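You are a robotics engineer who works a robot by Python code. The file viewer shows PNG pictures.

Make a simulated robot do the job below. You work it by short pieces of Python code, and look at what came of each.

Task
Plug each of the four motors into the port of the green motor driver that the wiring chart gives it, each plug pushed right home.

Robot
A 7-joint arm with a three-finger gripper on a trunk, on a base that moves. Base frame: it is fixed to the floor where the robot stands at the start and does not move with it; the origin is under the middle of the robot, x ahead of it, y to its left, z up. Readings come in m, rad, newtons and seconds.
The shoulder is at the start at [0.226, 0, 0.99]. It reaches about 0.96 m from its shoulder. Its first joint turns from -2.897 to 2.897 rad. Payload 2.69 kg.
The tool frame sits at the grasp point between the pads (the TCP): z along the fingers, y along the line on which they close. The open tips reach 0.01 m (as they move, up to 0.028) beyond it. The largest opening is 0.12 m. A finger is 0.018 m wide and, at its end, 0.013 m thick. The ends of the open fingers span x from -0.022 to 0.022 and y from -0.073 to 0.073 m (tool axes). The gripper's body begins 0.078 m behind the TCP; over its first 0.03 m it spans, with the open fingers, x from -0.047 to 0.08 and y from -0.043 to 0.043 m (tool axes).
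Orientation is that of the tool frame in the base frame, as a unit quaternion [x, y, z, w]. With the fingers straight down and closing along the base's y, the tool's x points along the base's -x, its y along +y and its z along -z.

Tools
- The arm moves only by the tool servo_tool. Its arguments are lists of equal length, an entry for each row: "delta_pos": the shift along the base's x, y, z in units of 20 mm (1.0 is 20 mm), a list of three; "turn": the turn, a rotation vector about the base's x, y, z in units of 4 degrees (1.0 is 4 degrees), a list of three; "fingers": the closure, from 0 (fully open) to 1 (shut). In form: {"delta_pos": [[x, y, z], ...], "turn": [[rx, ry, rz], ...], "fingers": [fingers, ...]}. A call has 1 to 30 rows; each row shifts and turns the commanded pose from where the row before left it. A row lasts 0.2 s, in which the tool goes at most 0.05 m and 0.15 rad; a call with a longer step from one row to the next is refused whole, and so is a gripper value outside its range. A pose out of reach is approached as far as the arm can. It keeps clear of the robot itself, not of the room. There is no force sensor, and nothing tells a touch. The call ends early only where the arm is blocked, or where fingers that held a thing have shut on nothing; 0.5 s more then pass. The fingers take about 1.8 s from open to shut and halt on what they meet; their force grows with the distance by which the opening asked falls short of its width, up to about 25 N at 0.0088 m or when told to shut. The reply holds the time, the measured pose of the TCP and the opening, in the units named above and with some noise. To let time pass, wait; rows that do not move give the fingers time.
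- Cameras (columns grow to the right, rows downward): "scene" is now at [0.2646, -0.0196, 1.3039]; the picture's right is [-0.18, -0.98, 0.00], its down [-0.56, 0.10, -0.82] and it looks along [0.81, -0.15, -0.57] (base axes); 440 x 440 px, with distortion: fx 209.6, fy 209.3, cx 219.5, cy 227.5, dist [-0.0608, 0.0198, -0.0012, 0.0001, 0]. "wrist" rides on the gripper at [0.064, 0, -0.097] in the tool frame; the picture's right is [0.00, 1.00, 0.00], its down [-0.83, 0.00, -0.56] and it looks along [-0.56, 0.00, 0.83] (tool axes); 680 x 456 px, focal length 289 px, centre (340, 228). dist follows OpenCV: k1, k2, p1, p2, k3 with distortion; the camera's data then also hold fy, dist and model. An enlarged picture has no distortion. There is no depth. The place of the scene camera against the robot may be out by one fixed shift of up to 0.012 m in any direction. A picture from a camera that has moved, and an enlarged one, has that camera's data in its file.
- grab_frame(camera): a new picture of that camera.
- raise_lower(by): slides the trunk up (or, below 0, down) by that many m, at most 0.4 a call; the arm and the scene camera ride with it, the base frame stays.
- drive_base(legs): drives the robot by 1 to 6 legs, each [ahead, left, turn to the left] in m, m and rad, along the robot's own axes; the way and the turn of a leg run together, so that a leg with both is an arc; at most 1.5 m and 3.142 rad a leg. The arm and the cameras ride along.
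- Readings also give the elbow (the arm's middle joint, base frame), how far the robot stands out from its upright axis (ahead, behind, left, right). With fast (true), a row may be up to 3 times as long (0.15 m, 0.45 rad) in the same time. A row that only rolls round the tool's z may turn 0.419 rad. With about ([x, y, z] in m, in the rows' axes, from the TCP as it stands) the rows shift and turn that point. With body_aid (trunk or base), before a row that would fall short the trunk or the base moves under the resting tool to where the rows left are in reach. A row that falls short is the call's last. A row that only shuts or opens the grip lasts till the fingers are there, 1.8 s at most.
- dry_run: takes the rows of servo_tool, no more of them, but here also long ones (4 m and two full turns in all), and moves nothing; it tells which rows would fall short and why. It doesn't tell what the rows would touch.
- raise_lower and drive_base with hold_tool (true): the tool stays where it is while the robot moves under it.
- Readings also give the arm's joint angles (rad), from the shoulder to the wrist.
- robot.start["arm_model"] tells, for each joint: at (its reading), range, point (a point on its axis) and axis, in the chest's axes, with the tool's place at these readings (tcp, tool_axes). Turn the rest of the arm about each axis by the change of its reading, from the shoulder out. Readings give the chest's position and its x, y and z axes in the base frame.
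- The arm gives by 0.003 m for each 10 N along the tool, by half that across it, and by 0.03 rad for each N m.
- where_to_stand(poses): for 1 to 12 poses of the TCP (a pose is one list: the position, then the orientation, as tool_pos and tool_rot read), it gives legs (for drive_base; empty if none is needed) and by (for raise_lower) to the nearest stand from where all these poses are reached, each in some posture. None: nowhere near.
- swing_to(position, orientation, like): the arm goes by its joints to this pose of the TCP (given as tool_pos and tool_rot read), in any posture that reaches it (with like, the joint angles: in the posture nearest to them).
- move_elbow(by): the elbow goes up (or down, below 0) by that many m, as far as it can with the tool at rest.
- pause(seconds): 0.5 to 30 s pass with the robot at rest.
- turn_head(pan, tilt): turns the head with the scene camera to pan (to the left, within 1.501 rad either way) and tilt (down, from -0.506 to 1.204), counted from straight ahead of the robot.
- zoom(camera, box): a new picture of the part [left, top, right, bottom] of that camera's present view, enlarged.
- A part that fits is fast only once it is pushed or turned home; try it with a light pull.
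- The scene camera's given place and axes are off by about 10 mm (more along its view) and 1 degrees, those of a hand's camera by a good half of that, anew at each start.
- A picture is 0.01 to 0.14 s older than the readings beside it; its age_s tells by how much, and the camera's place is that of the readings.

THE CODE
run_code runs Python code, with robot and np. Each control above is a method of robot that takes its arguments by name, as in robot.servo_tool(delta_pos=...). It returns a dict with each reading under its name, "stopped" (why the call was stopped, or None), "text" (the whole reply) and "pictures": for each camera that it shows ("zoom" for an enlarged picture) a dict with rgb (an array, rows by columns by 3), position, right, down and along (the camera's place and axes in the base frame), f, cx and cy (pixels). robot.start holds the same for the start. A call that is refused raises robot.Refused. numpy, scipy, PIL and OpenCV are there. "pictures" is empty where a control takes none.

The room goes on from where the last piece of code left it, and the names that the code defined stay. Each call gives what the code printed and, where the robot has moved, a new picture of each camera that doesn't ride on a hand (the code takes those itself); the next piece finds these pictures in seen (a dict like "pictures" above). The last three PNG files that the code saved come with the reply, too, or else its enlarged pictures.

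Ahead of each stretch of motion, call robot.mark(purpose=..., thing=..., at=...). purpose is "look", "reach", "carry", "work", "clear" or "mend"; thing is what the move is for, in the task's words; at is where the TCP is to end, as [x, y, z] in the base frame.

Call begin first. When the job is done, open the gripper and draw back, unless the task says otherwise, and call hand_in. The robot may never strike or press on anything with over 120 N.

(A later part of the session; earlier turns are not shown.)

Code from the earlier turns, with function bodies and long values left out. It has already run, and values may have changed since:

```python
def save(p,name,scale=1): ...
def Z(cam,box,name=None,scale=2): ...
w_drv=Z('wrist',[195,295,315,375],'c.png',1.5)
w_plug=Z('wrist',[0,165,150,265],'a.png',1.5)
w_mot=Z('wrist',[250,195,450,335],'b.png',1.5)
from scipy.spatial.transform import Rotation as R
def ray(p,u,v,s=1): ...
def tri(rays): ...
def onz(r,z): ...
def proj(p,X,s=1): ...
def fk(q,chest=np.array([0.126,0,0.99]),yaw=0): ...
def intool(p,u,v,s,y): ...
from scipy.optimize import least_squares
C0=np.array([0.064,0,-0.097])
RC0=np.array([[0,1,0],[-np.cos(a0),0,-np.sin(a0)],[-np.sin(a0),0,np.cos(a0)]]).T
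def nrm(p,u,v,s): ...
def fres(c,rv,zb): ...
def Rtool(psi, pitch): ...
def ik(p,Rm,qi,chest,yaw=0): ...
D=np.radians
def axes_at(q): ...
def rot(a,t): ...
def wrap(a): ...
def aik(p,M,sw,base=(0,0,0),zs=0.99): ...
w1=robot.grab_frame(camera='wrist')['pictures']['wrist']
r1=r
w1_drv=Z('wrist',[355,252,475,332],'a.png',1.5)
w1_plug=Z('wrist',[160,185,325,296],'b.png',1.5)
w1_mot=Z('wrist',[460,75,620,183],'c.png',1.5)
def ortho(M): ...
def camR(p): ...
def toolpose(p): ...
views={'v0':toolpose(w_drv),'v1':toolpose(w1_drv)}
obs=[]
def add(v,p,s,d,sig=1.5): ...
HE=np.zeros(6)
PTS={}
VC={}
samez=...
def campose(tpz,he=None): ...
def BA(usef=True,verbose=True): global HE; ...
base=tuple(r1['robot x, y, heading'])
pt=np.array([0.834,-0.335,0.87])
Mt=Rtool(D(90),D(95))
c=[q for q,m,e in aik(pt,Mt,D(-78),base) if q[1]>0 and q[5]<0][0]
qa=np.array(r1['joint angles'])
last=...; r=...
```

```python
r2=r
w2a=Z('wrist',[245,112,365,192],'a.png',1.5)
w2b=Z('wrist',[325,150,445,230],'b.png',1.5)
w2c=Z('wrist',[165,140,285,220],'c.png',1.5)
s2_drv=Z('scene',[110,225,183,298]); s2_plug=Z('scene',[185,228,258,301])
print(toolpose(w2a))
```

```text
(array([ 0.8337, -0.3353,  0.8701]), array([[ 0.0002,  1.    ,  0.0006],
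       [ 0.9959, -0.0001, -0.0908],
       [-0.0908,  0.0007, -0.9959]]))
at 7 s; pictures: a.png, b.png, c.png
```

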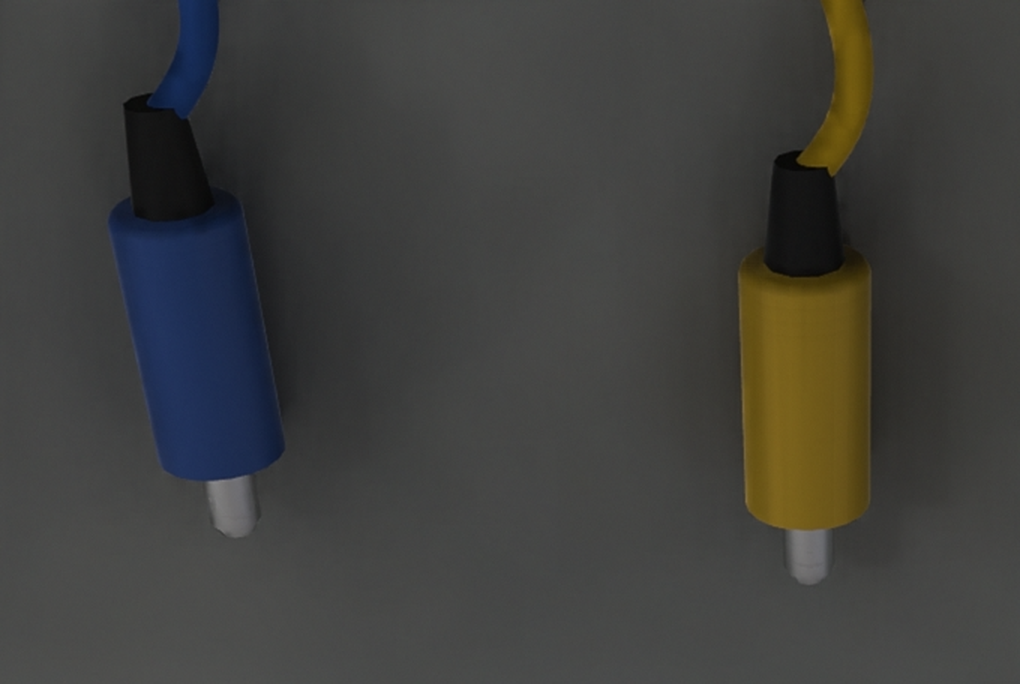

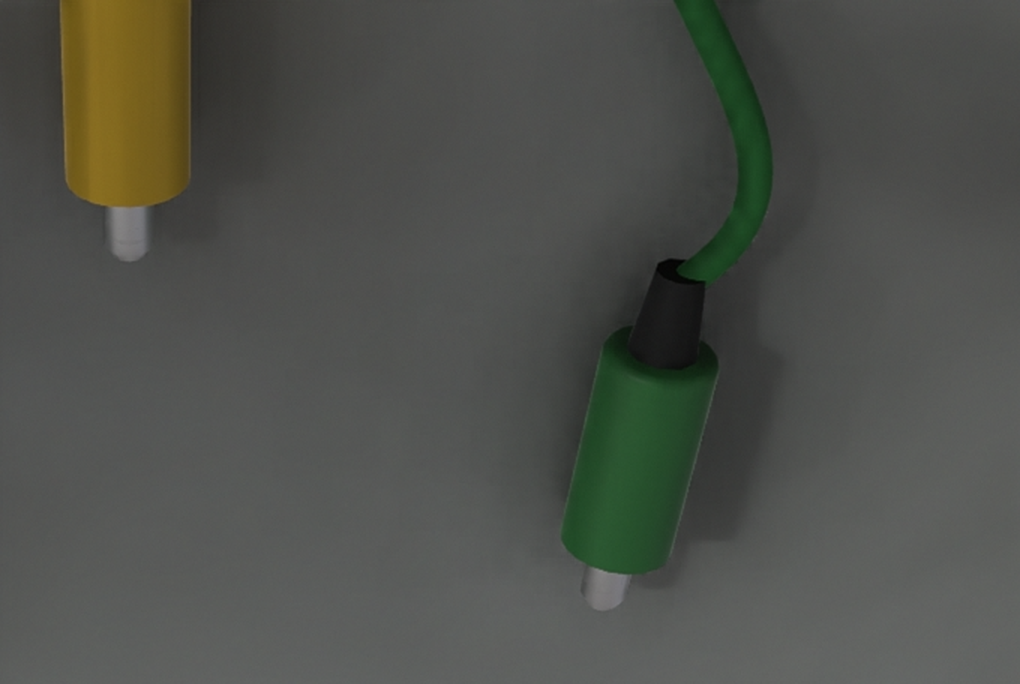

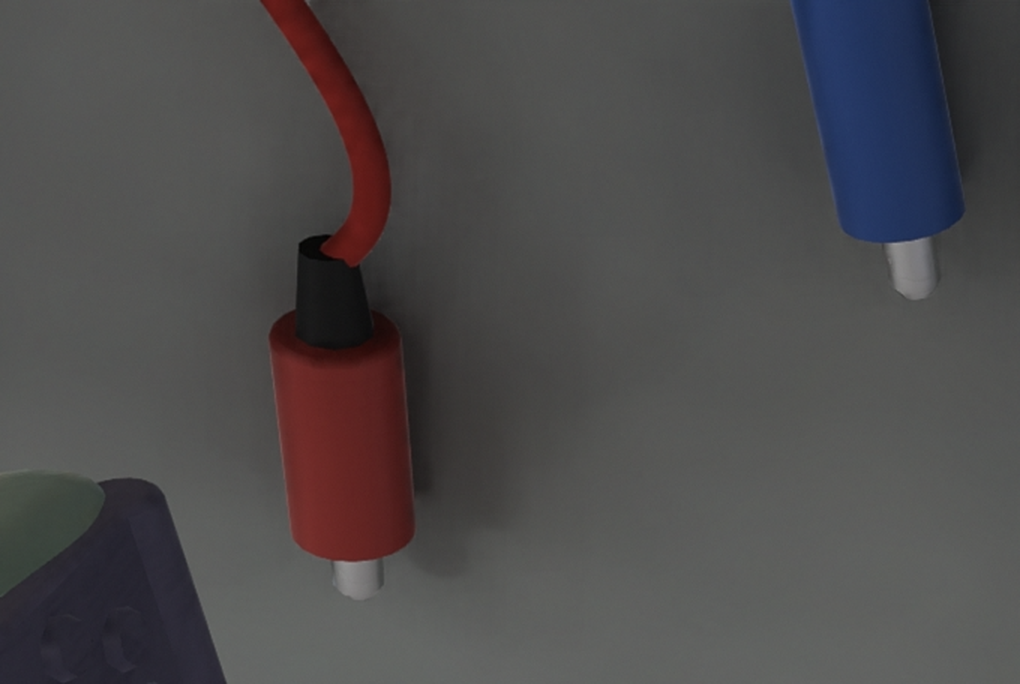

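```python
views['v2']=toolpose(w2a)
add('v2',w2a,1.5,dict(btail=(156,103),btip=(236,532),ytail=(804,161),ytip=(809,579)),3)
add('v2',w2b,1.5,dict(gtail=(682,272),gtip=(602,603)),3)
add('v2',w2c,1.5,dict(rtail=(329,249),rtip=(359,592)),3)
add('v0',w_plug,1.5,dict(rtip=(175,231)),3)
BA()
def wray(p,u,v,s=1.5,view=None):
    c,Rc=campose(VC[view] if view else toolpose(p));d=Rc@np.r_[nrm(p,u,v,s),1];return c,d/np.linalg.norm(d)
zp=PTS['ytail'][2]
for nm,p,qs in [('y',w2a,[(738,268),(871,268),(746,503),(870,503)]),('b',w2a,[(109,216),(243,208),(160,458),(284,452)]),('r',w2c,[(270,337),(401,337),(291,533),(414,533)]),('g',w2b,[(604,347),(718,360),(562,540),(671,550)])]:
    P=np.array([onz(wray(p,*q,view='v2'),zp) for q in qs]);a=(P[0]+P[1])/2;b=(P[2]+P[3])/2
    print(nm,a,b,'L',np.linalg.norm(a-b),'d',np.linalg.norm(P[0]-P[1]),np.linalg.norm(P[2]-P[3]),'pin',np.linalg.norm(b-PTS[nm+'tip']),'az',np.degrees(np.arctan2(*(a-b)[1::-1])),np.degrees(np.arctan2(*(PTS[nm+'tail']-PTS[nm+'tip'])[1::-1])))
```

```text
HE [-0.0004  0.0039  0.004  -0.0046 -0.0054 -0.0071] sd [0.0004 0.0004 0.0007 0.003  0.0024 0.0029] cost 10.191543546188953
v0 [-0.0001  0.     -0.      0.0005 -0.0006 -0.0011]
v1 [ 0.0001 -0.0002  0.0002 -0.0011 -0.0003  0.0004]
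v2 [-0.      0.0002 -0.0002  0.0006 -0.0001  0.    ]
M1 [ 0.9967 -0.1044  0.7476] [0.002  0.001  0.0019]
M2 [ 0.9938 -0.1402  0.7476] [0.002  0.0011 0.0019]
M3 [ 0.9908 -0.1762  0.7476] [0.0019 0.0011 0.0019]
M4 [ 0.9878 -0.2119  0.7476] [0.0019 0.0011 0.0019]
b1 [0.7196 0.0292 0.7183] [0.0014 0.0008 0.0018]
b2 [0.722  0.0569 0.7183] [0.0014 0.0009 0.0018]
btail [ 0.7744 -0.3454  0.7251] [0.0007 0.0008 0.0016]
btip [ 0.7755 -0.3905  0.7251] [0.0007 0.0009 0.0016]
gtail [ 0.8955 -0.3976  0.7251] [0.001  0.0012 0.0016]
gtip [ 0.8925 -0.4425  0.7251] [0.001  0.0015 0.0016]
l1 [0.7354 0.0187 0.7414] [0.0013 0.0007 0.0016]
l2 [0.7392 0.0643 0.7414] [0.0014 0.0008 0.0016]
l3 [0.7574 0.0628 0.7414] [0.0014 0.0008 0.0016]
l4 [0.7534 0.0171 0.7414] [0.0013 0.0007 0.0016]
l5 [0.7978 0.0128 0.7414] [0.0015 0.0007 0.0016]
l6 [0.8018 0.0586 0.7414] [0.0016 0.0008 0.0016]
l7 [0.82   0.0575 0.7414] [0.0017 0.0008 0.0016]
rtail [ 0.7146 -0.3857  0.7251] [0.0008 0.0008 0.0016]
rtip [ 0.705  -0.4299  0.7251] [0.0009 0.001  0.0016]
sL [ 0.9961 -0.0664  0.7236] [0.0023 0.001  0.0021]
sR [ 0.9808 -0.2495  0.7236] [0.0021 0.0013 0.0021]
ytail [ 0.8355 -0.3506  0.7251] [0.0008 0.0009 0.0016]
ytip [ 0.8361 -0.3958  0.7251] [0.0008 0.0011 0.0016]
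[]
y [ 0.8356 -0.3612  0.7251] [ 0.836  -0.3869  0.7251] L 0.025657037078002994 d 0.013063380116048098 0.012997864153919098 pin 0.008967018213194322 az 90.88720980349987 90.75169846821265
b [ 0.7746 -0.3559  0.7251] [ 0.7752 -0.3817  0.7251] L 0.02584028206630792 d 0.013176786781636226 0.012998179115578518 pin 0.008814939323637621 az 91.37636999065751 91.39867896305181
r [ 0.7121 -0.3963  0.7251] [ 0.7066 -0.4217  0.7251] L 0.02600094123585996 d 0.01413850606116664 0.014086571964643465 pin 0.008429867446779277 az 77.66252575367278 77.82243936094395
g [ 0.8947 -0.4078  0.7251] [ 0.8932 -0.4339  0.7251] L 0.02622208949643301 d 0.012854686977954267 0.012963781696224662 pin 0.008600428493435142 az 86.60213648540187 86.21580595677933
at 7 s; pictures: none, as the robot has not moved
```

```python
from scipy.spatial.transform import Slerp
from scipy.interpolate import PchipInterpolator
CMD={'p':pt.copy(),'M':Mt.copy(),'f':0.0}
def rows_from(Ps,Ms,Fs):
    p=CMD['p'];M=CMD['M'];dp=[];dr=[]
    for P,Mi in zip(Ps,Ms):
        dp.append(((P-p)/0.02).tolist());dr.append((R.from_matrix(Mi@M.T).as_rotvec()/D(4)).tolist());p=P;M=Mi
    return dict(delta_pos=dp,turn=dr,fingers=[float(f) for f in Fs])
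def run(Ps,Ms,Fs,quiet=False):
    global last
    r=robot.servo_tool(**rows_from(Ps,Ms,Fs));last=r
    CMD.update(p=np.array(Ps[-1]),M=Ms[-1],f=Fs[-1])
    e=np.array(r['tool_pos'])-CMD['p'];er=R.from_matrix(R.from_quat(r['tool_rot']).as_matrix()@CMD['M'].T).as_rotvec()
    print('stopped',r['stopped'],'pos',r['tool_pos'],'err mm',(e*1000).round(1),'rot err',er.round(3),'open',r['opening'],'q',r['joint angles'],'t',r['clock'])
    if r['stopped'] or not quiet: print(r['text'])
    return r
def ease(n):
    t=np.arange(1,n+1)/n;return t*t*(3-2*t) if n>2 else t
def move(p,M=None,f=None,n=5,quiet=True):
    p=np.array(p,float);M=CMD['M'] if M is None else M;f=CMD['f'] if f is None else f
    s=ease(n);rv=R.from_matrix(M@CMD['M'].T).as_rotvec()
    return run([CMD['p']+(p-CMD['p'])*t for t in s],[R.from_rotvec(rv*t).as_matrix()@CMD['M'] for t in s],[f]*n,quiet)
robot.mark(purpose='reach',thing='plug of the GRIP motor (yellow)',at=[0.8357,-0.3615,0.749])
r=move([0.8357,-0.3610,0.780],Rtool(D(90.8),D(95)),0.75,8,False)
print(r['pictures'].keys())
w3=robot.grab_frame(camera='wrist')['pictures']['wrist'];save(w3,'a.png',1.5);print(toolpose(w3))
```

```text
stopped None pos [0.8364, -0.3613, 0.7795] err mm [ 0.7 -0.3 -0.5] rot err [-0.002  0.002 -0.001] open 0.0298 q [-0.607, 1.682, 1.63, 1.491, -1.717, -1.438, 0.342] t 9.1
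clock: 9.1
tool_pos: [0.8364, -0.3613, 0.7795]
tool_rot: [0.702, 0.711, -0.032, 0.031]
opening: 0.0298
joint angles: [-0.607, 1.682, 1.63, 1.491, -1.717, -1.438, 0.342]
elbow: [0.68, -0.0136, 1.0261]
joints allow a turn about the tool's z of: [2.618, -3.491]
trunk travel left (down, up): [-0.567, 0.046]
robot x, y, heading: [0.1108, 0.0041, -0.343]
stands out: [0.85, 0.306, 0.306, 0.306]
chest position: [0.2301, -0.0425, 0.99]
chest axes: [[0.9422, -0.3351, 0.0001], [0.3351, 0.9422, 0.0], [0.0, 0.0, 1.0]]
head pan, tilt: [-0.18, 0.609]
dict_keys([])
(array([ 0.835 , -0.3621,  0.78  ]), array([[-0.018 ,  0.9998, -0.0013],
       [ 0.996 ,  0.0178, -0.0875],
       [-0.0875, -0.0029, -0.9962]]))
at 9 s; pictures: scene, a.png
```

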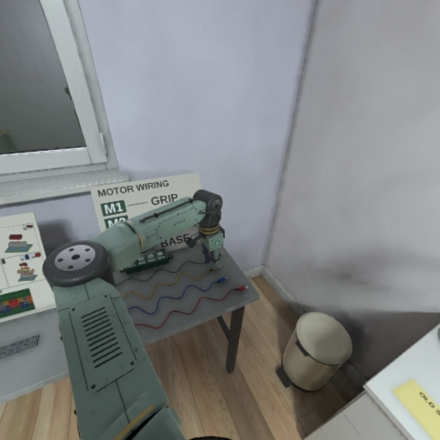

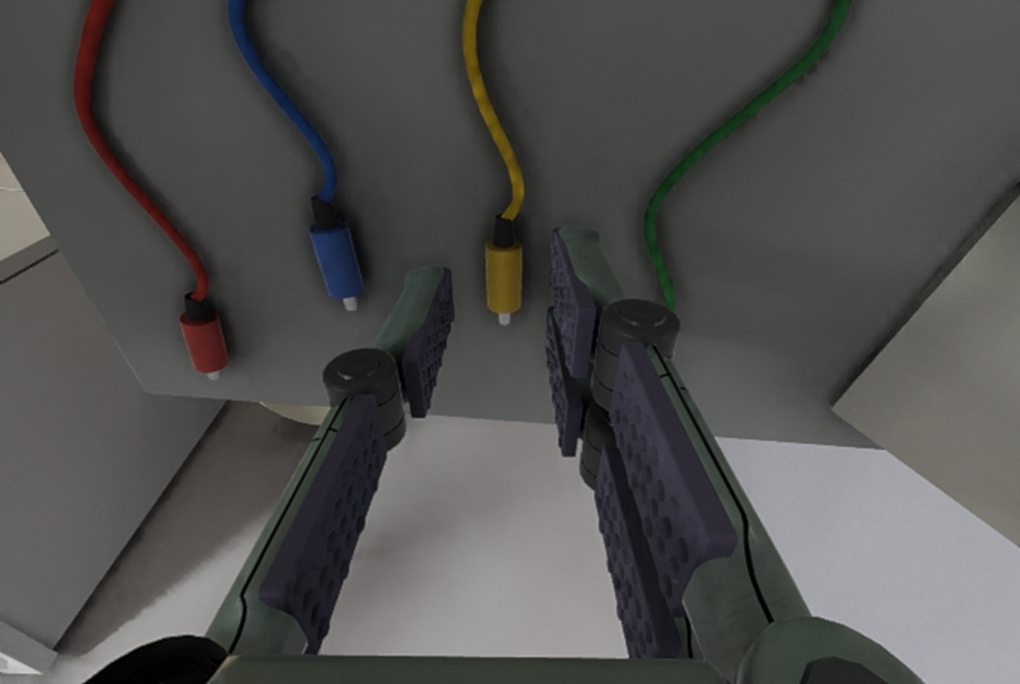

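```python
w3a=Z('wrist',[275,135,415,229],'a.png',1.5)
w3b=Z('wrist',[165,125,295,212],'b.png',1.5)
w3c=Z('wrist',[80,182,200,262],'c.png',1.5)
r3=r
for p in (w3a,w3b): print(toolpose(p)[0])
print(fk(np.array(r['joint angles']),r['chest position'],-0.3417))
print(fk(np.array(r2['joint angles']),r2['chest position'],-0.3417)[:2])
```

```text
[ 0.835  -0.3621  0.78  ]
[ 0.835  -0.3621  0.78  ]
(array([ 0.8358, -0.3626,  0.7796]), array([[-0.0122,  0.9999,  0.0002],
       [ 0.996 ,  0.0122, -0.0883],
       [-0.0882, -0.0009, -0.9961]]), array([[ 0.3243, -0.076 ,  1.09  ],
       [ 0.3243, -0.076 ,  0.99  ],
       [ 0.4279, -0.0479,  1.002 ],
       [ 0.679 , -0.0161,  1.0278],
       [ 0.7516, -0.1123,  1.0262],
       [ 0.8357, -0.3418,  1.0141],
       [ 0.8358, -0.348 ,  0.9443]]))
(array([ 0.8341, -0.3358,  0.8699]), array([[ 0.0052,  1.    ,  0.0025],
       [ 0.9958, -0.005 , -0.091 ],
       [-0.091 ,  0.003 , -0.9959]]))
at 9 s; pictures: a.png, b.png, c.png
```

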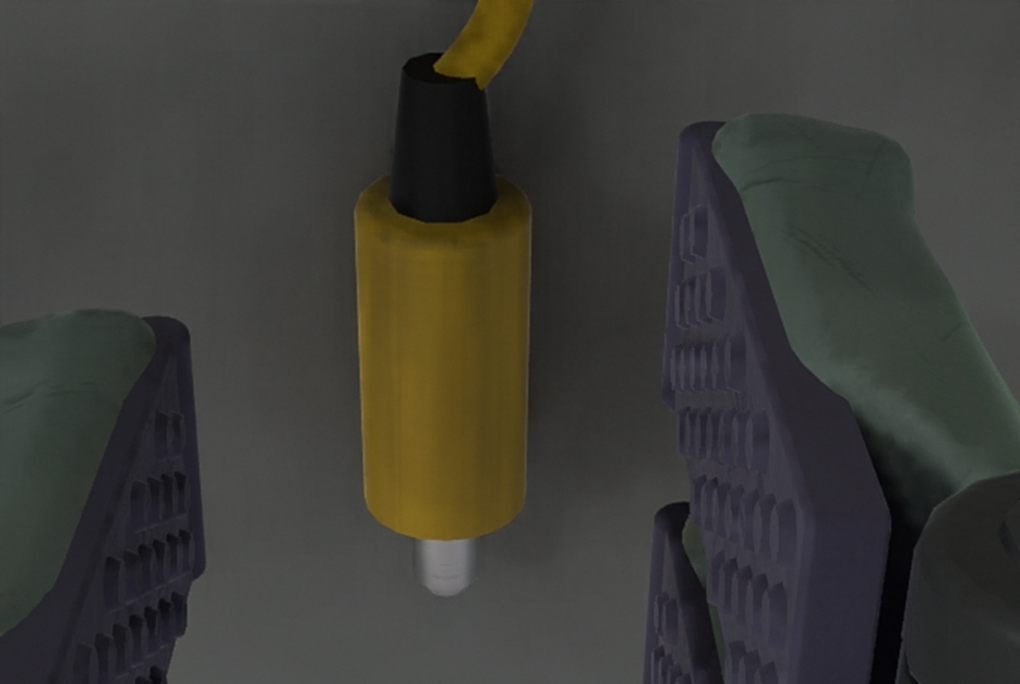

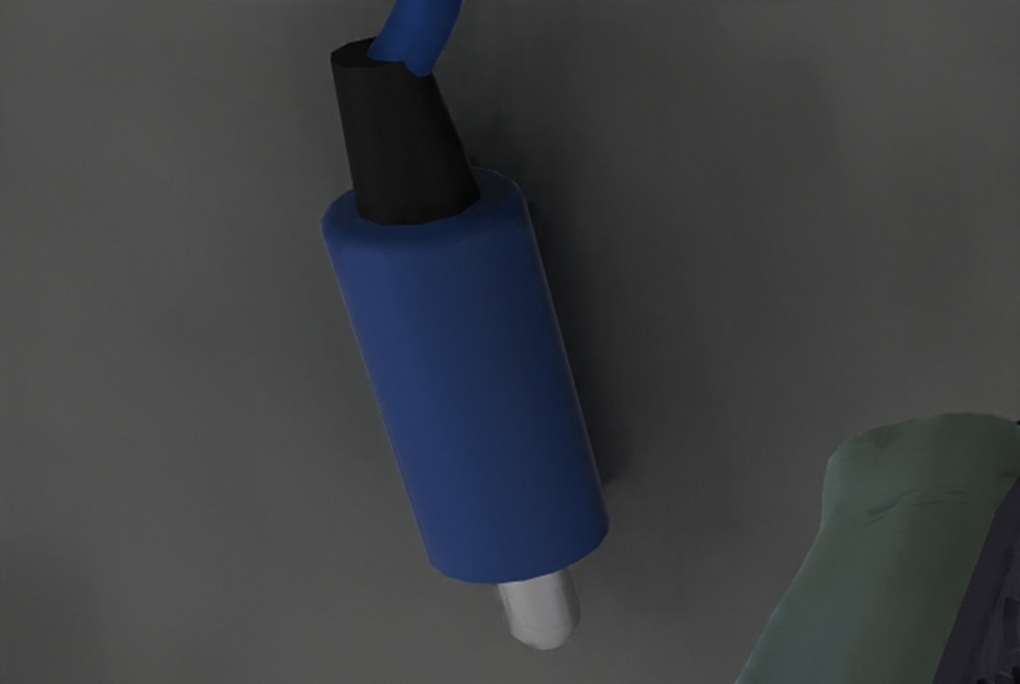

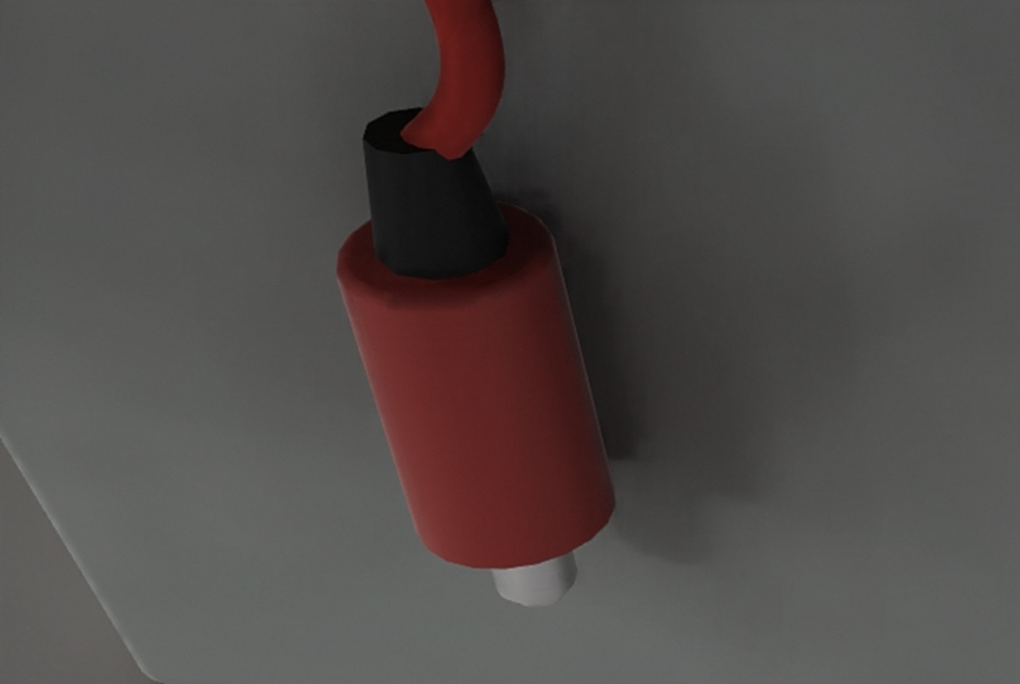

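```python
def avgpose(p,r,cmd=True):
    t,Rt=toolpose(p);ts=[t,np.array(r['tool_pos'])];Rs=[Rt,R.from_quat(r['tool_rot']).as_matrix()]
    if cmd: ts.append(CMD['p']);Rs.append(CMD['M'])
    return np.mean(ts,0),ortho(np.mean(Rs,0))
views['v3']=avgpose(w3a,r3);views['v2']=avgpose(w2a,r2,False);views['v1']=avgpose(w1,r1,False);views['v0']=avgpose(w_drv,robot.start,False)
add('v3',w3a,1.5,dict(ytail=(443,68),ytip=(445,587)),3)
add('v3',w3b,1.5,dict(btail=(378,52),btip=(549,641)),4)
add('v3',w3c,1.5,dict(rtail=(413,131),rtip=(540,588)),4)
BA()
def tray(p,u,v,s=1.5):
    Rc=RC0@R.from_rotvec(HE[3:]).as_matrix();d=Rc@np.r_[nrm(p,u,v,s),1];return C0+HE[:3],d/np.linalg.norm(d)
def onax(r,i,val): return r[0]+r[1]*(val-r[0][i])/r[1][i]
for q,x,y in [((679,122),.022,.015),((661,405),.004,.015),((654,503),-.004,.015),((189,317),.009,-.015),((206,577),-.009,-.015)]:
    t=tray(w3a,*q);print(q,onax(t,0,x),onax(t,1,y),onax(t,2,0.028))
t,Rt=VC['v3'];zp=PTS['ytail'][2]
P=np.array([onz(wray(w3a,*q,view='v3'),zp) for q in [(355,207),(532,207),(364,496),(526,496)]]);print(P,(P-t)@Rt)
```

```text
HE [-0.0004  0.0035  0.004  -0.0044 -0.0026 -0.0079] sd [0.0004 0.0004 0.0007 0.0027 0.0021 0.0028] cost 10.823948526083413
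v0 [-0.     -0.     -0.      0.0007 -0.0001 -0.0018]
v1 [ 0.     -0.0001  0.0002 -0.0011 -0.0007  0.0012]
v2 [ 0.      0.0002 -0.0001  0.0007 -0.0004 -0.0001]
v3 [-0.     -0.0001 -0.     -0.0003  0.0004  0.0002]
M1 [ 0.9977 -0.1037  0.7477] [0.0019 0.0009 0.0018]
M2 [ 0.9947 -0.1396  0.7478] [0.0019 0.0009 0.0018]
M3 [ 0.9916 -0.1756  0.7478] [0.0019 0.0009 0.0018]
M4 [ 0.9886 -0.2114  0.7478] [0.0018 0.001  0.0018]
b1 [0.7199 0.03   0.7185] [0.0013 0.0007 0.0017]
b2 [0.7223 0.0578 0.7185] [0.0013 0.0008 0.0017]
btail [ 0.7747 -0.3449  0.7249] [0.0005 0.0006 0.0012]
btip [ 0.776  -0.3902  0.7249] [0.0005 0.0007 0.0012]
gtail [ 0.8961 -0.3972  0.7249] [0.0007 0.001  0.0012]
gtip [ 0.8931 -0.4422  0.7249] [0.0007 0.0012 0.0012]
l1 [0.7358 0.0194 0.7417] [0.0012 0.0006 0.0016]
l2 [0.7396 0.0651 0.7416] [0.0013 0.0007 0.0016]
l3 [0.7578 0.0637 0.7416] [0.0014 0.0007 0.0016]
l4 [0.7538 0.0179 0.7416] [0.0013 0.0006 0.0016]
l5 [0.7983 0.0136 0.7417] [0.0014 0.0006 0.0016]
l6 [0.8023 0.0595 0.7416] [0.0015 0.0007 0.0016]
l7 [0.8205 0.0584 0.7416] [0.0016 0.0007 0.0016]
rtail [ 0.7149 -0.3852  0.7249] [0.0007 0.0006 0.0012]
rtip [ 0.7055 -0.4293  0.7249] [0.0007 0.0008 0.0012]
sL [ 0.9969 -0.0656  0.7239] [0.0022 0.0009 0.002 ]
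sR [ 0.9814 -0.249   0.7239] [0.002  0.0011 0.002 ]
ytail [ 0.836  -0.3501  0.7249] [0.0005 0.0007 0.0012]
ytip [ 0.8366 -0.3955  0.7249] [0.0005 0.0008 0.0012]
[]
(679, 122) [0.022  0.0149 0.0263] [0.0215 0.015  0.0279] [0.0214 0.015  0.028 ]
(661, 405) [0.004  0.0148 0.0259] [0.0028 0.015  0.0283] [0.0029 0.015  0.028 ]
(654, 503) [-0.004   0.0149  0.0276] [-0.0048  0.015   0.0291] [-0.0042  0.0149  0.028 ]
(189, 317) [ 0.009  -0.0147  0.0275] [ 0.008  -0.015   0.0297] [ 0.0088 -0.0147  0.028 ]
(206, 577) [-0.009  -0.0146  0.0261] [-0.0104 -0.015   0.0284] [-0.0102 -0.0149  0.028 ]
[[ 0.8296 -0.3609  0.7249]
 [ 0.8427 -0.3606  0.7249]
 [ 0.8299 -0.3865  0.7249]
 [ 0.8431 -0.3862  0.7249]] [[ 0.0056 -0.0059  0.0546]
 [ 0.0057  0.0071  0.0546]
 [-0.02   -0.006   0.0569]
 [-0.0198  0.0072  0.0568]]
at 9 s; pictures: none, as the robot has not moved
```

```python
robot.mark(purpose='reach',thing='plug of the GRIP motor (yellow)',at=[0.8362,-0.3610,0.7488])
r=move([0.8362,-0.3610,0.7488],None,0.80,4)
r=move(CMD['p'],None,1.0,1)
w4=robot.grab_frame(camera='wrist')['pictures']['wrist'];save(w4,'a.png',1.5);print(toolpose(w4))
w4a=Z('wrist',[275,145,415,239],'b.png',1.5)
s4=Z('scene',[180,228,253,301],'c.png')
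```

```text
stopped None pos [0.8367, -0.3624, 0.7508] err mm [ 0.5 -1.4  2. ] rot err [-0.002 -0.001 -0.001] open 0.0242 q [-0.602, 1.649, 1.674, 1.489, -1.688, -1.393, 0.344] t 10.1
stopped None pos [0.8388, -0.3628, 0.7503] err mm [ 2.6 -1.8  1.5] rot err [ 0.001 -0.004 -0.001] open 0.0128 q [-0.602, 1.649, 1.676, 1.489, -1.684, -1.391, 0.342] t 10.9
(array([ 0.8379, -0.3634,  0.7486]), array([[-0.0153,  0.9999,  0.0063],
       [ 0.9961,  0.0158, -0.0866],
       [-0.0867,  0.0049, -0.9962]]))
at 11 s; pictures: scene, a.png, b.png, c.png
```

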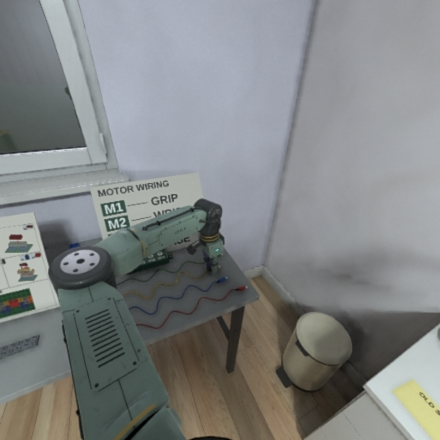

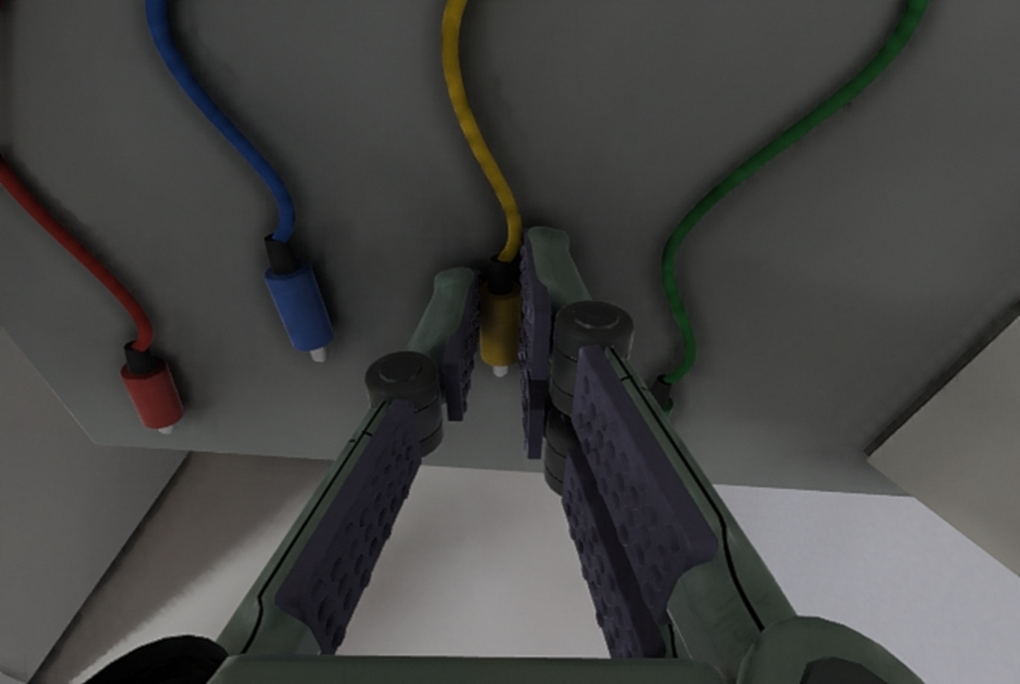

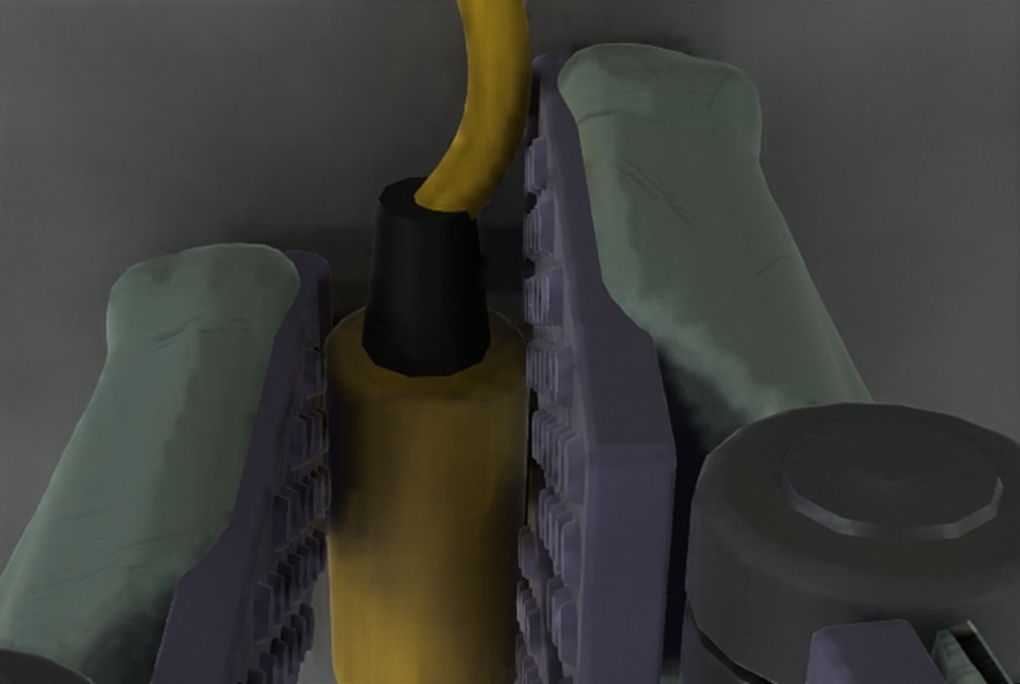

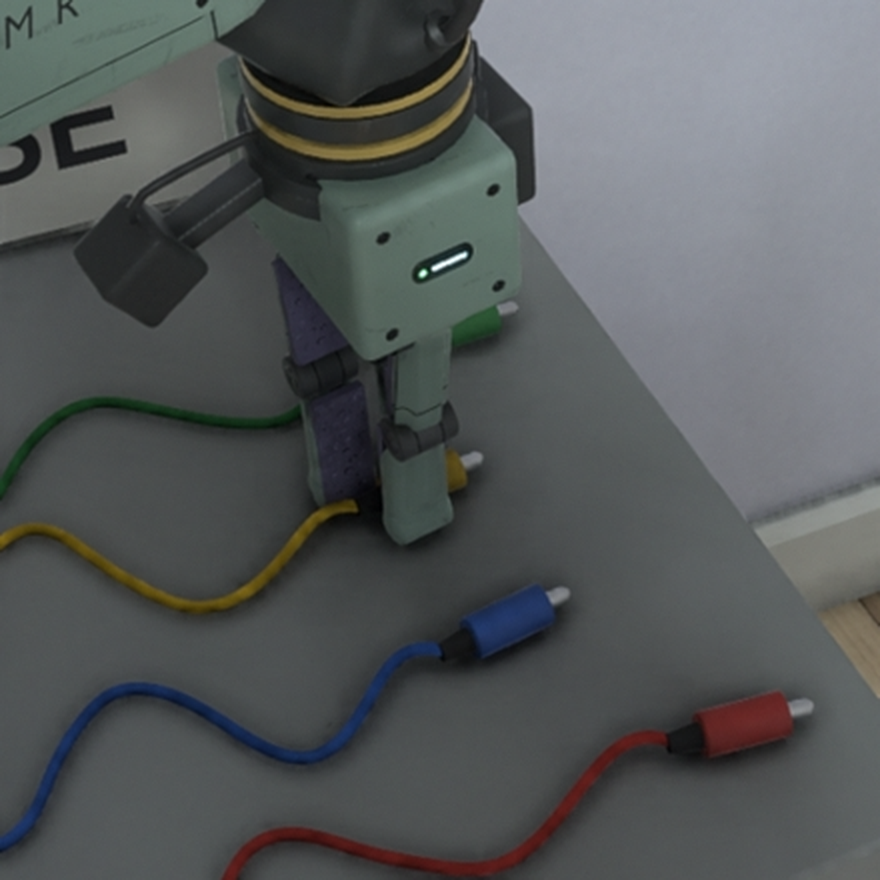

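```python
r4=r
w4b=Z('wrist',[265,165,405,259],'a.png',1.5)
w4c=Z('wrist',[130,150,270,244],'b.png',1.5)
for q,x,y in [((533,55),.022,.0064),((331,252),.009,-.0064)]:
    t=tray(w4a,*q);print(q,onax(t,0,x),onax(t,1,y),onax(t,2,0.028))
print(fk(np.array(r['joint angles']),r['chest position'],-0.3417)[:2],r['chest position'])
```

```text
(533, 55) [0.022  0.0064 0.0252] [0.0214 0.0064 0.027 ] [0.021  0.0064 0.028 ]
(331, 252) [ 0.009  -0.0058  0.0265] [ 0.0054 -0.0064  0.0343] [ 0.0083 -0.0059  0.028 ]
(array([ 0.8374, -0.3622,  0.7482]), array([[-0.0121,  0.9999,  0.0038],
       [ 0.9963,  0.0124, -0.0855],
       [-0.0856,  0.0027, -0.9963]])) [0.23, -0.0425, 0.9905]
at 11 s; pictures: a.png, b.png
```

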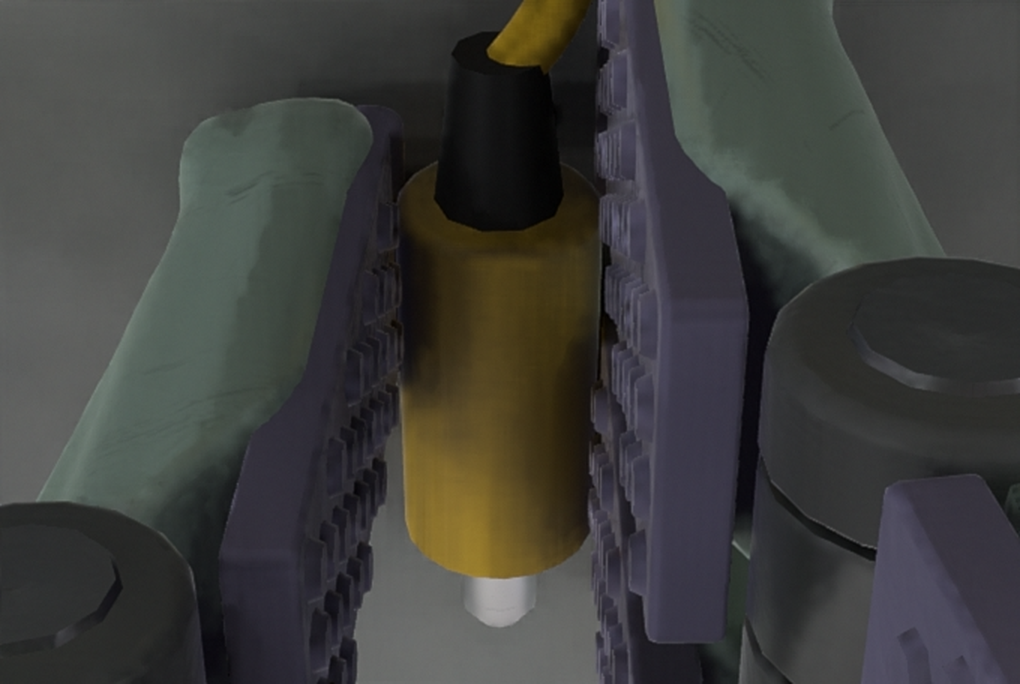

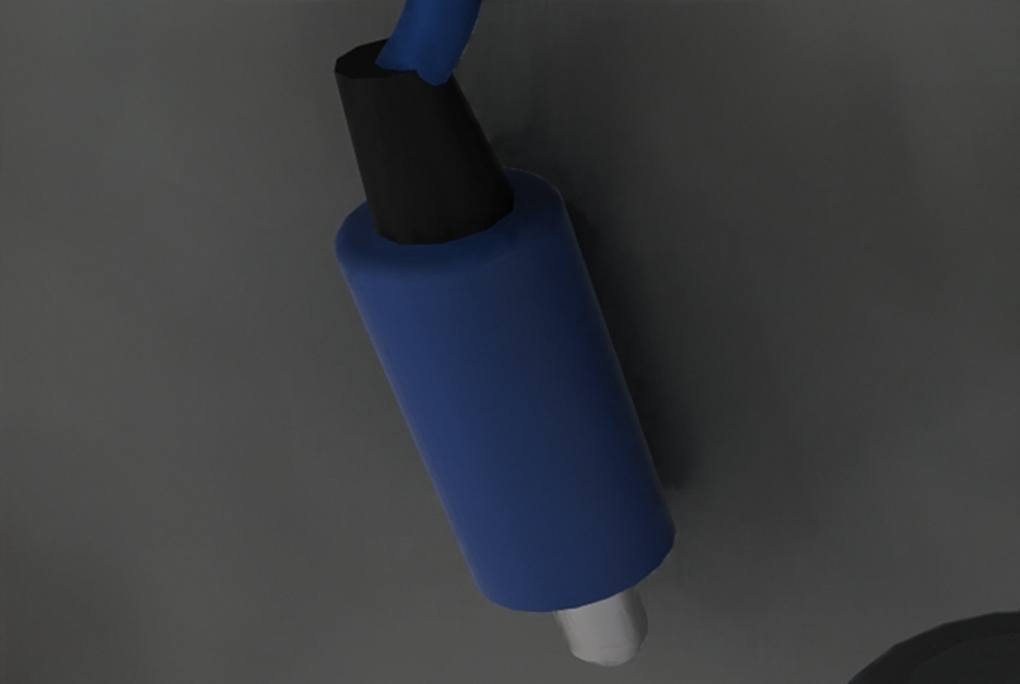

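```python
views['v4']=avgpose(w4a,r4,False)
add('v4',w4c,1.5,dict(btail=(391,58),btip=(617,654)),4)
add('v4',w4,1.5,dict(rtail=(138,346),rtip=(166,431),gtail=(662,380)),1)
add('v4',w4b,1.5,dict(ytail=(498,50),ytip=(501,615)),6)
BA(verbose=False);print(HE,VC['v4'][0],PTS['ytail'],PTS['ytip'],PTS['M1'])
t,Rt=VC['v4'];zp=PTS['ytail'][2]
P=np.array([onz(wray(w4b,*q,view='v4'),zp) for q in [(398,205),(601,205),(407,520),(592,520),(498,50),(501,615)]]);print(P,'\n',(P-t)@Rt)
print('top of shoulder',onz(wray(w4b,500,577,view='v4'),zp+0.0065), onz(wray(w3a,445,540,view='v3'),zp+0.0065))
print('finger corners',t+Rt@np.array([-0.022,0.0064,0.027]),t+Rt@np.array([0.022,0.0064,0.027]))
```

```text
[-0.0002  0.0034  0.0041 -0.0056 -0.0021 -0.0062] [ 0.8374 -0.3624  0.7494] [ 0.8367 -0.3507  0.7242] [ 0.8372 -0.3964  0.7243] [ 0.9985 -0.1042  0.7478]
[[ 0.8313 -0.3616  0.7242]
 [ 0.844  -0.3613  0.7242]
 [ 0.8312 -0.3876  0.7242]
 [ 0.8443 -0.3873  0.7242]
 [ 0.8375 -0.3507  0.7242]
 [ 0.8379 -0.3966  0.7242]] 
 [[ 0.003  -0.0062  0.0249]
 [ 0.0031  0.0065  0.025 ]
 [-0.0229 -0.0067  0.0272]
 [-0.0228  0.0063  0.0272]
 [ 0.0138  0.0001  0.024 ]
 [-0.032  -0.0002  0.028 ]]
top of shoulder [ 0.8379 -0.387   0.7307] [ 0.8372 -0.387   0.7307]
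finger corners [ 0.8443 -0.3865  0.7244] [ 0.8437 -0.3427  0.7206]
at 11 s; pictures: none, as the robot has not moved
```

```python
def path(wps,n,Fs=None):
    # wps: list of (s, pos, psi_deg, pitch_deg)
    S=[w[0] for w in wps];X=np.array([np.r_[w[1],w[2],w[3]] for w in wps])
    from scipy.interpolate import CubicHermiteSpline
    pc=PchipInterpolator(S,X);d=pc.derivative()(S);d[0]=0;d[-1]=0
    Y=CubicHermiteSpline(S,X,d)(np.arange(1,n+1)/n)
    return [y[:3] for y in Y],[Rtool(D(y[3]),D(y[4])) for y in Y]
def check(Ps,Ms,sw=-82,step=2):
    for P,M in list(zip(Ps,Ms))[::step]:
        for q,m,e in aik(P,M,D(sw),base):
            if q[1]>0 and q[5]<0: print(P.round(3),q.round(2),round(m,2))
    rw=rows_from(Ps,Ms,[1]*len(Ps));print('max step',np.linalg.norm(rw['delta_pos'],axis=1).max()*.02,np.linalg.norm(rw['turn'],axis=1).max()*D(4))
    print(robot.dry_run(**rw)['text'])
TIP=np.array([-0.0325,0,0.0275])
Mi=Rtool(D(12),D(5));ph=PTS['M1']+[0,0,0.025]-Mi@TIP;print(ph)
p0=CMD['p']
Ps,Ms=path([(0,p0,90.8,95),(0.16,p0+[0,0.003,0.04],88,94),(0.55,[0.89,-0.25,0.86],42,54),(0.88,ph+[-0.012,-0.012,0.012],13,9),(1,ph,12,5)],25)
check(Ps,Ms)
```

```text
[ 0.9744 -0.1093  0.8076]
[ 0.836 -0.361  0.753] [-0.59  1.66  1.68  1.47 -1.7  -1.39  0.35] 0.5
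[ 0.836 -0.359  0.778] [-0.59  1.69  1.65  1.47 -1.73 -1.44  0.38] 0.47
[ 0.837 -0.355  0.798] [-0.58  1.72  1.63  1.45 -1.75 -1.49  0.44] 0.45
[ 0.844 -0.34   0.817] [-0.56  1.74  1.61  1.41 -1.72 -1.6   0.58] 0.41
[ 0.856 -0.317  0.836] [-0.54  1.76  1.59  1.39 -1.62 -1.72  0.77] 0.28
[ 0.87  -0.289  0.851] [-0.56  1.77  1.58  1.46 -1.46 -1.81  0.96] 0.2
[ 0.885 -0.26   0.859] [-0.61  1.76  1.58  1.59 -1.26 -1.84  1.1 ] 0.17
[ 0.9   -0.231  0.858] [-0.7   1.73  1.6   1.73 -1.04 -1.82  1.2 ] 0.18
[ 0.919 -0.195  0.849] [-0.82  1.68  1.67  1.9  -0.72 -1.76  1.28] 0.24
[ 0.939 -0.158  0.837] [-0.96  1.61  1.77  2.   -0.35 -1.64  1.33] 0.36
[ 0.956 -0.13   0.825] [-1.06  1.54  1.87  2.02 -0.04 -1.52  1.32] 0.49
[ 0.968 -0.116  0.815] [-1.1   1.5   1.92  1.98  0.11 -1.45  1.29] 0.55
[ 0.974 -0.109  0.808] [-1.11  1.48  1.94  1.95  0.18 -1.43  1.27] 0.58
max step 0.022291291711528233 0.1394384962163477
every row is in reach
at 11 s; pictures: scene
```

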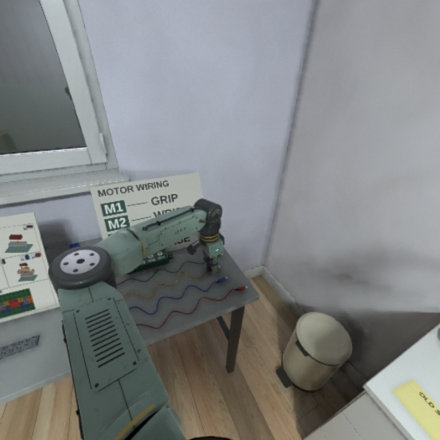

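```python
robot.mark(purpose='carry',thing='plug of the GRIP motor (yellow) to port M1',at=ph.tolist())
r=run(Ps,Ms,[1]*len(Ps));r5=r
w5=robot.grab_frame(camera='wrist')['pictures']['wrist'];save(w5,'a.png',1.5);print(toolpose(w5))
w5b=Z('wrist',[255,165,425,279],'b.png',1.5)
s5=Z('scene',[80,205,220,345],'c.png')
```

```text
stopped None pos [0.9745, -0.1095, 0.8062] err mm [ 0.1 -0.2 -1.4] rot err [0.003 0.001 0.   ] open 0.0128 q [-0.937, 1.806, 2.215, 1.96, -0.014, -1.459, 0.899] t 16.2
clock: 16.2
tool_pos: [0.9745, -0.1095, 0.8062]
tool_rot: [0.734, 0.076, 0.672, -0.072]
opening: 0.0128
joint angles: [-0.937, 1.806, 2.215, 1.96, -0.014, -1.459, 0.899]
elbow: [0.634, 0.0985, 1.0568]
joints allow a turn about the tool's z of: [2.443, -5.411]
trunk travel left (down, up): [-0.567, 0.046]
robot x, y, heading: [0.1108, 0.0041, -0.343]
stands out: [0.885, 0.306, 0.349, 0.306]
chest position: [0.2302, -0.0426, 0.9906]
chest axes: [[0.9422, -0.3351, -0.0001], [0.3351, 0.9422, 0.0], [0.0001, 0.0, 1.0]]
head pan, tilt: [-0.18, 0.609]
(array([ 0.9762, -0.1101,  0.8065]), array([[ 0.0838,  0.2082,  0.9745],
       [ 0.021 , -0.9781,  0.2071],
       [ 0.9963,  0.0031, -0.0863]]))
at 16 s; pictures: scene, a.png, b.png, c.png
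```

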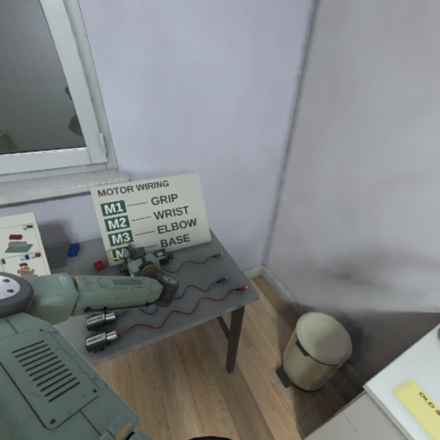

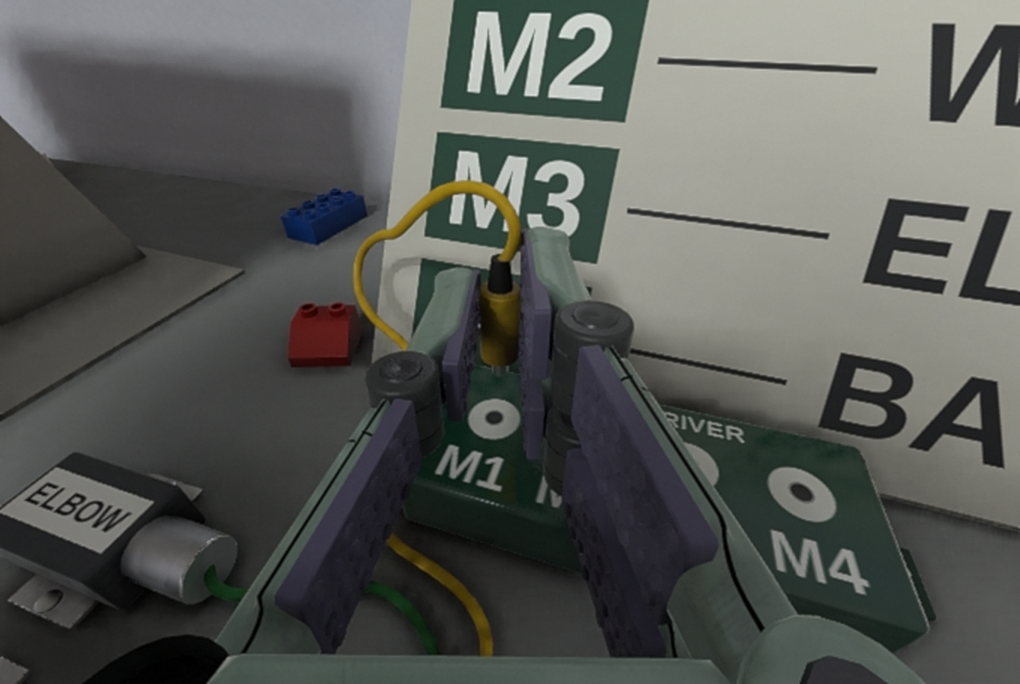

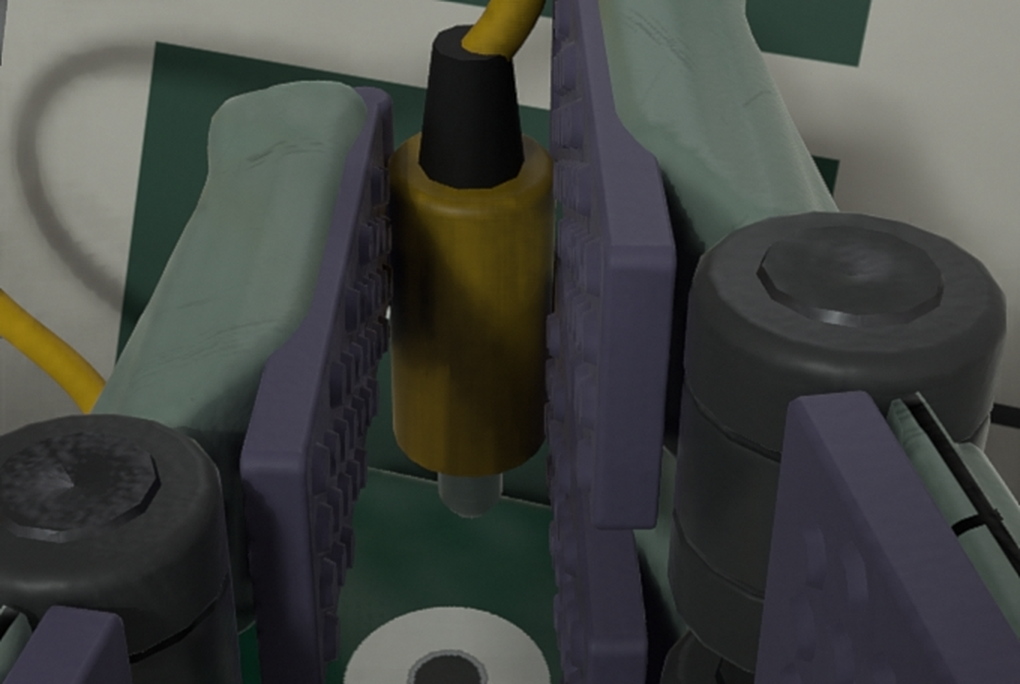

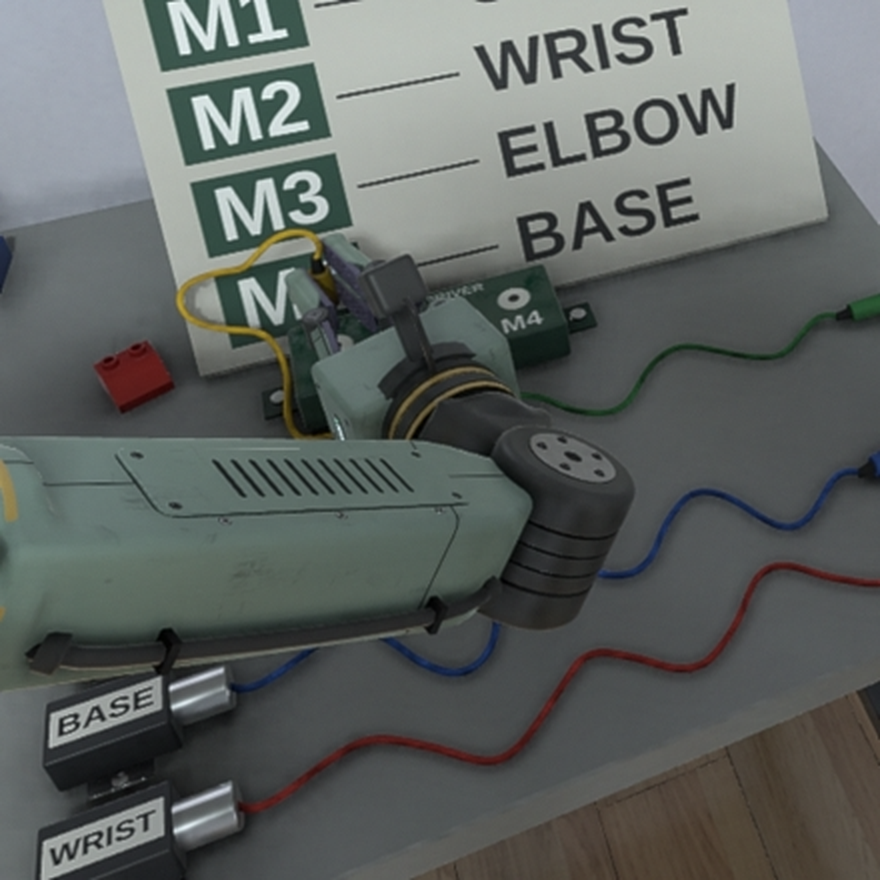

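```python
import cv2
from scipy.ndimage import map_coordinates,gaussian_filter
w5c=Z('wrist',[272,222,392,302],'a.png',1.5)
w5d=Z('wrist',[450,280,570,360],'b.png',1.5)
w5e=Z('wrist',[265,165,405,259],'c.png',1.5)
def ring(p,u,v,s=1.5):
    g=gaussian_filter(p['rgb'][:,:,0].astype(float),0.7);u=int(u/s);v=int(v/s)
    th=g[v,u]*0.62
    n,lab=cv2.connectedComponents((g>th).astype(np.uint8));m=(lab==lab[v,u]).astype(np.uint8)
    cs,h=cv2.findContours(m,cv2.RETR_CCOMP,cv2.CHAIN_APPROX_NONE)
    cs=sorted(cs,key=len,reverse=True)[:2]
    return [cv2.fitEllipse(c) for c in cs],cs
def wproj(p,X,pose,s=1):
    c,Rc=campose(pose);d=(np.atleast_2d(X)-c)@Rc
    return (np.c_[p['cx']+p['f']*d[:,0]/d[:,2],p['cy']+p['f']*d[:,1]/d[:,2]]+0.5)*s-0.5
views['v5']=avgpose(w5,r5)
for p,k in ((w5c,'M1'),(w5d,'M4')):
    q=wproj(p,PTS[k]+[0,0.006,0],views['v5'],1.5)[0];e,cs=ring(p,*q);print(k,wproj(p,PTS[k],views['v5']),e)
```

```text
M1 [[349.0517 338.9947]] [((325.24530029296875, 325.8180847167969), (149.9552764892578, 195.29278564453125), 87.71630859375), ((325.82598876953125, 320.86572265625), (49.22166442871094, 63.163211822509766), 85.67268371582031)]
M4 [[510.6882 296.4057]] [((478.7227478027344, 281.45294189453125), (163.294921875, 284.7808837890625), 122.22840118408203), ((476.9382629394531, 274.3664855957031), (55.8647346496582, 95.2635269165039), 123.04652404785156)]
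at 16 s; pictures: a.png, b.png, c.png
```

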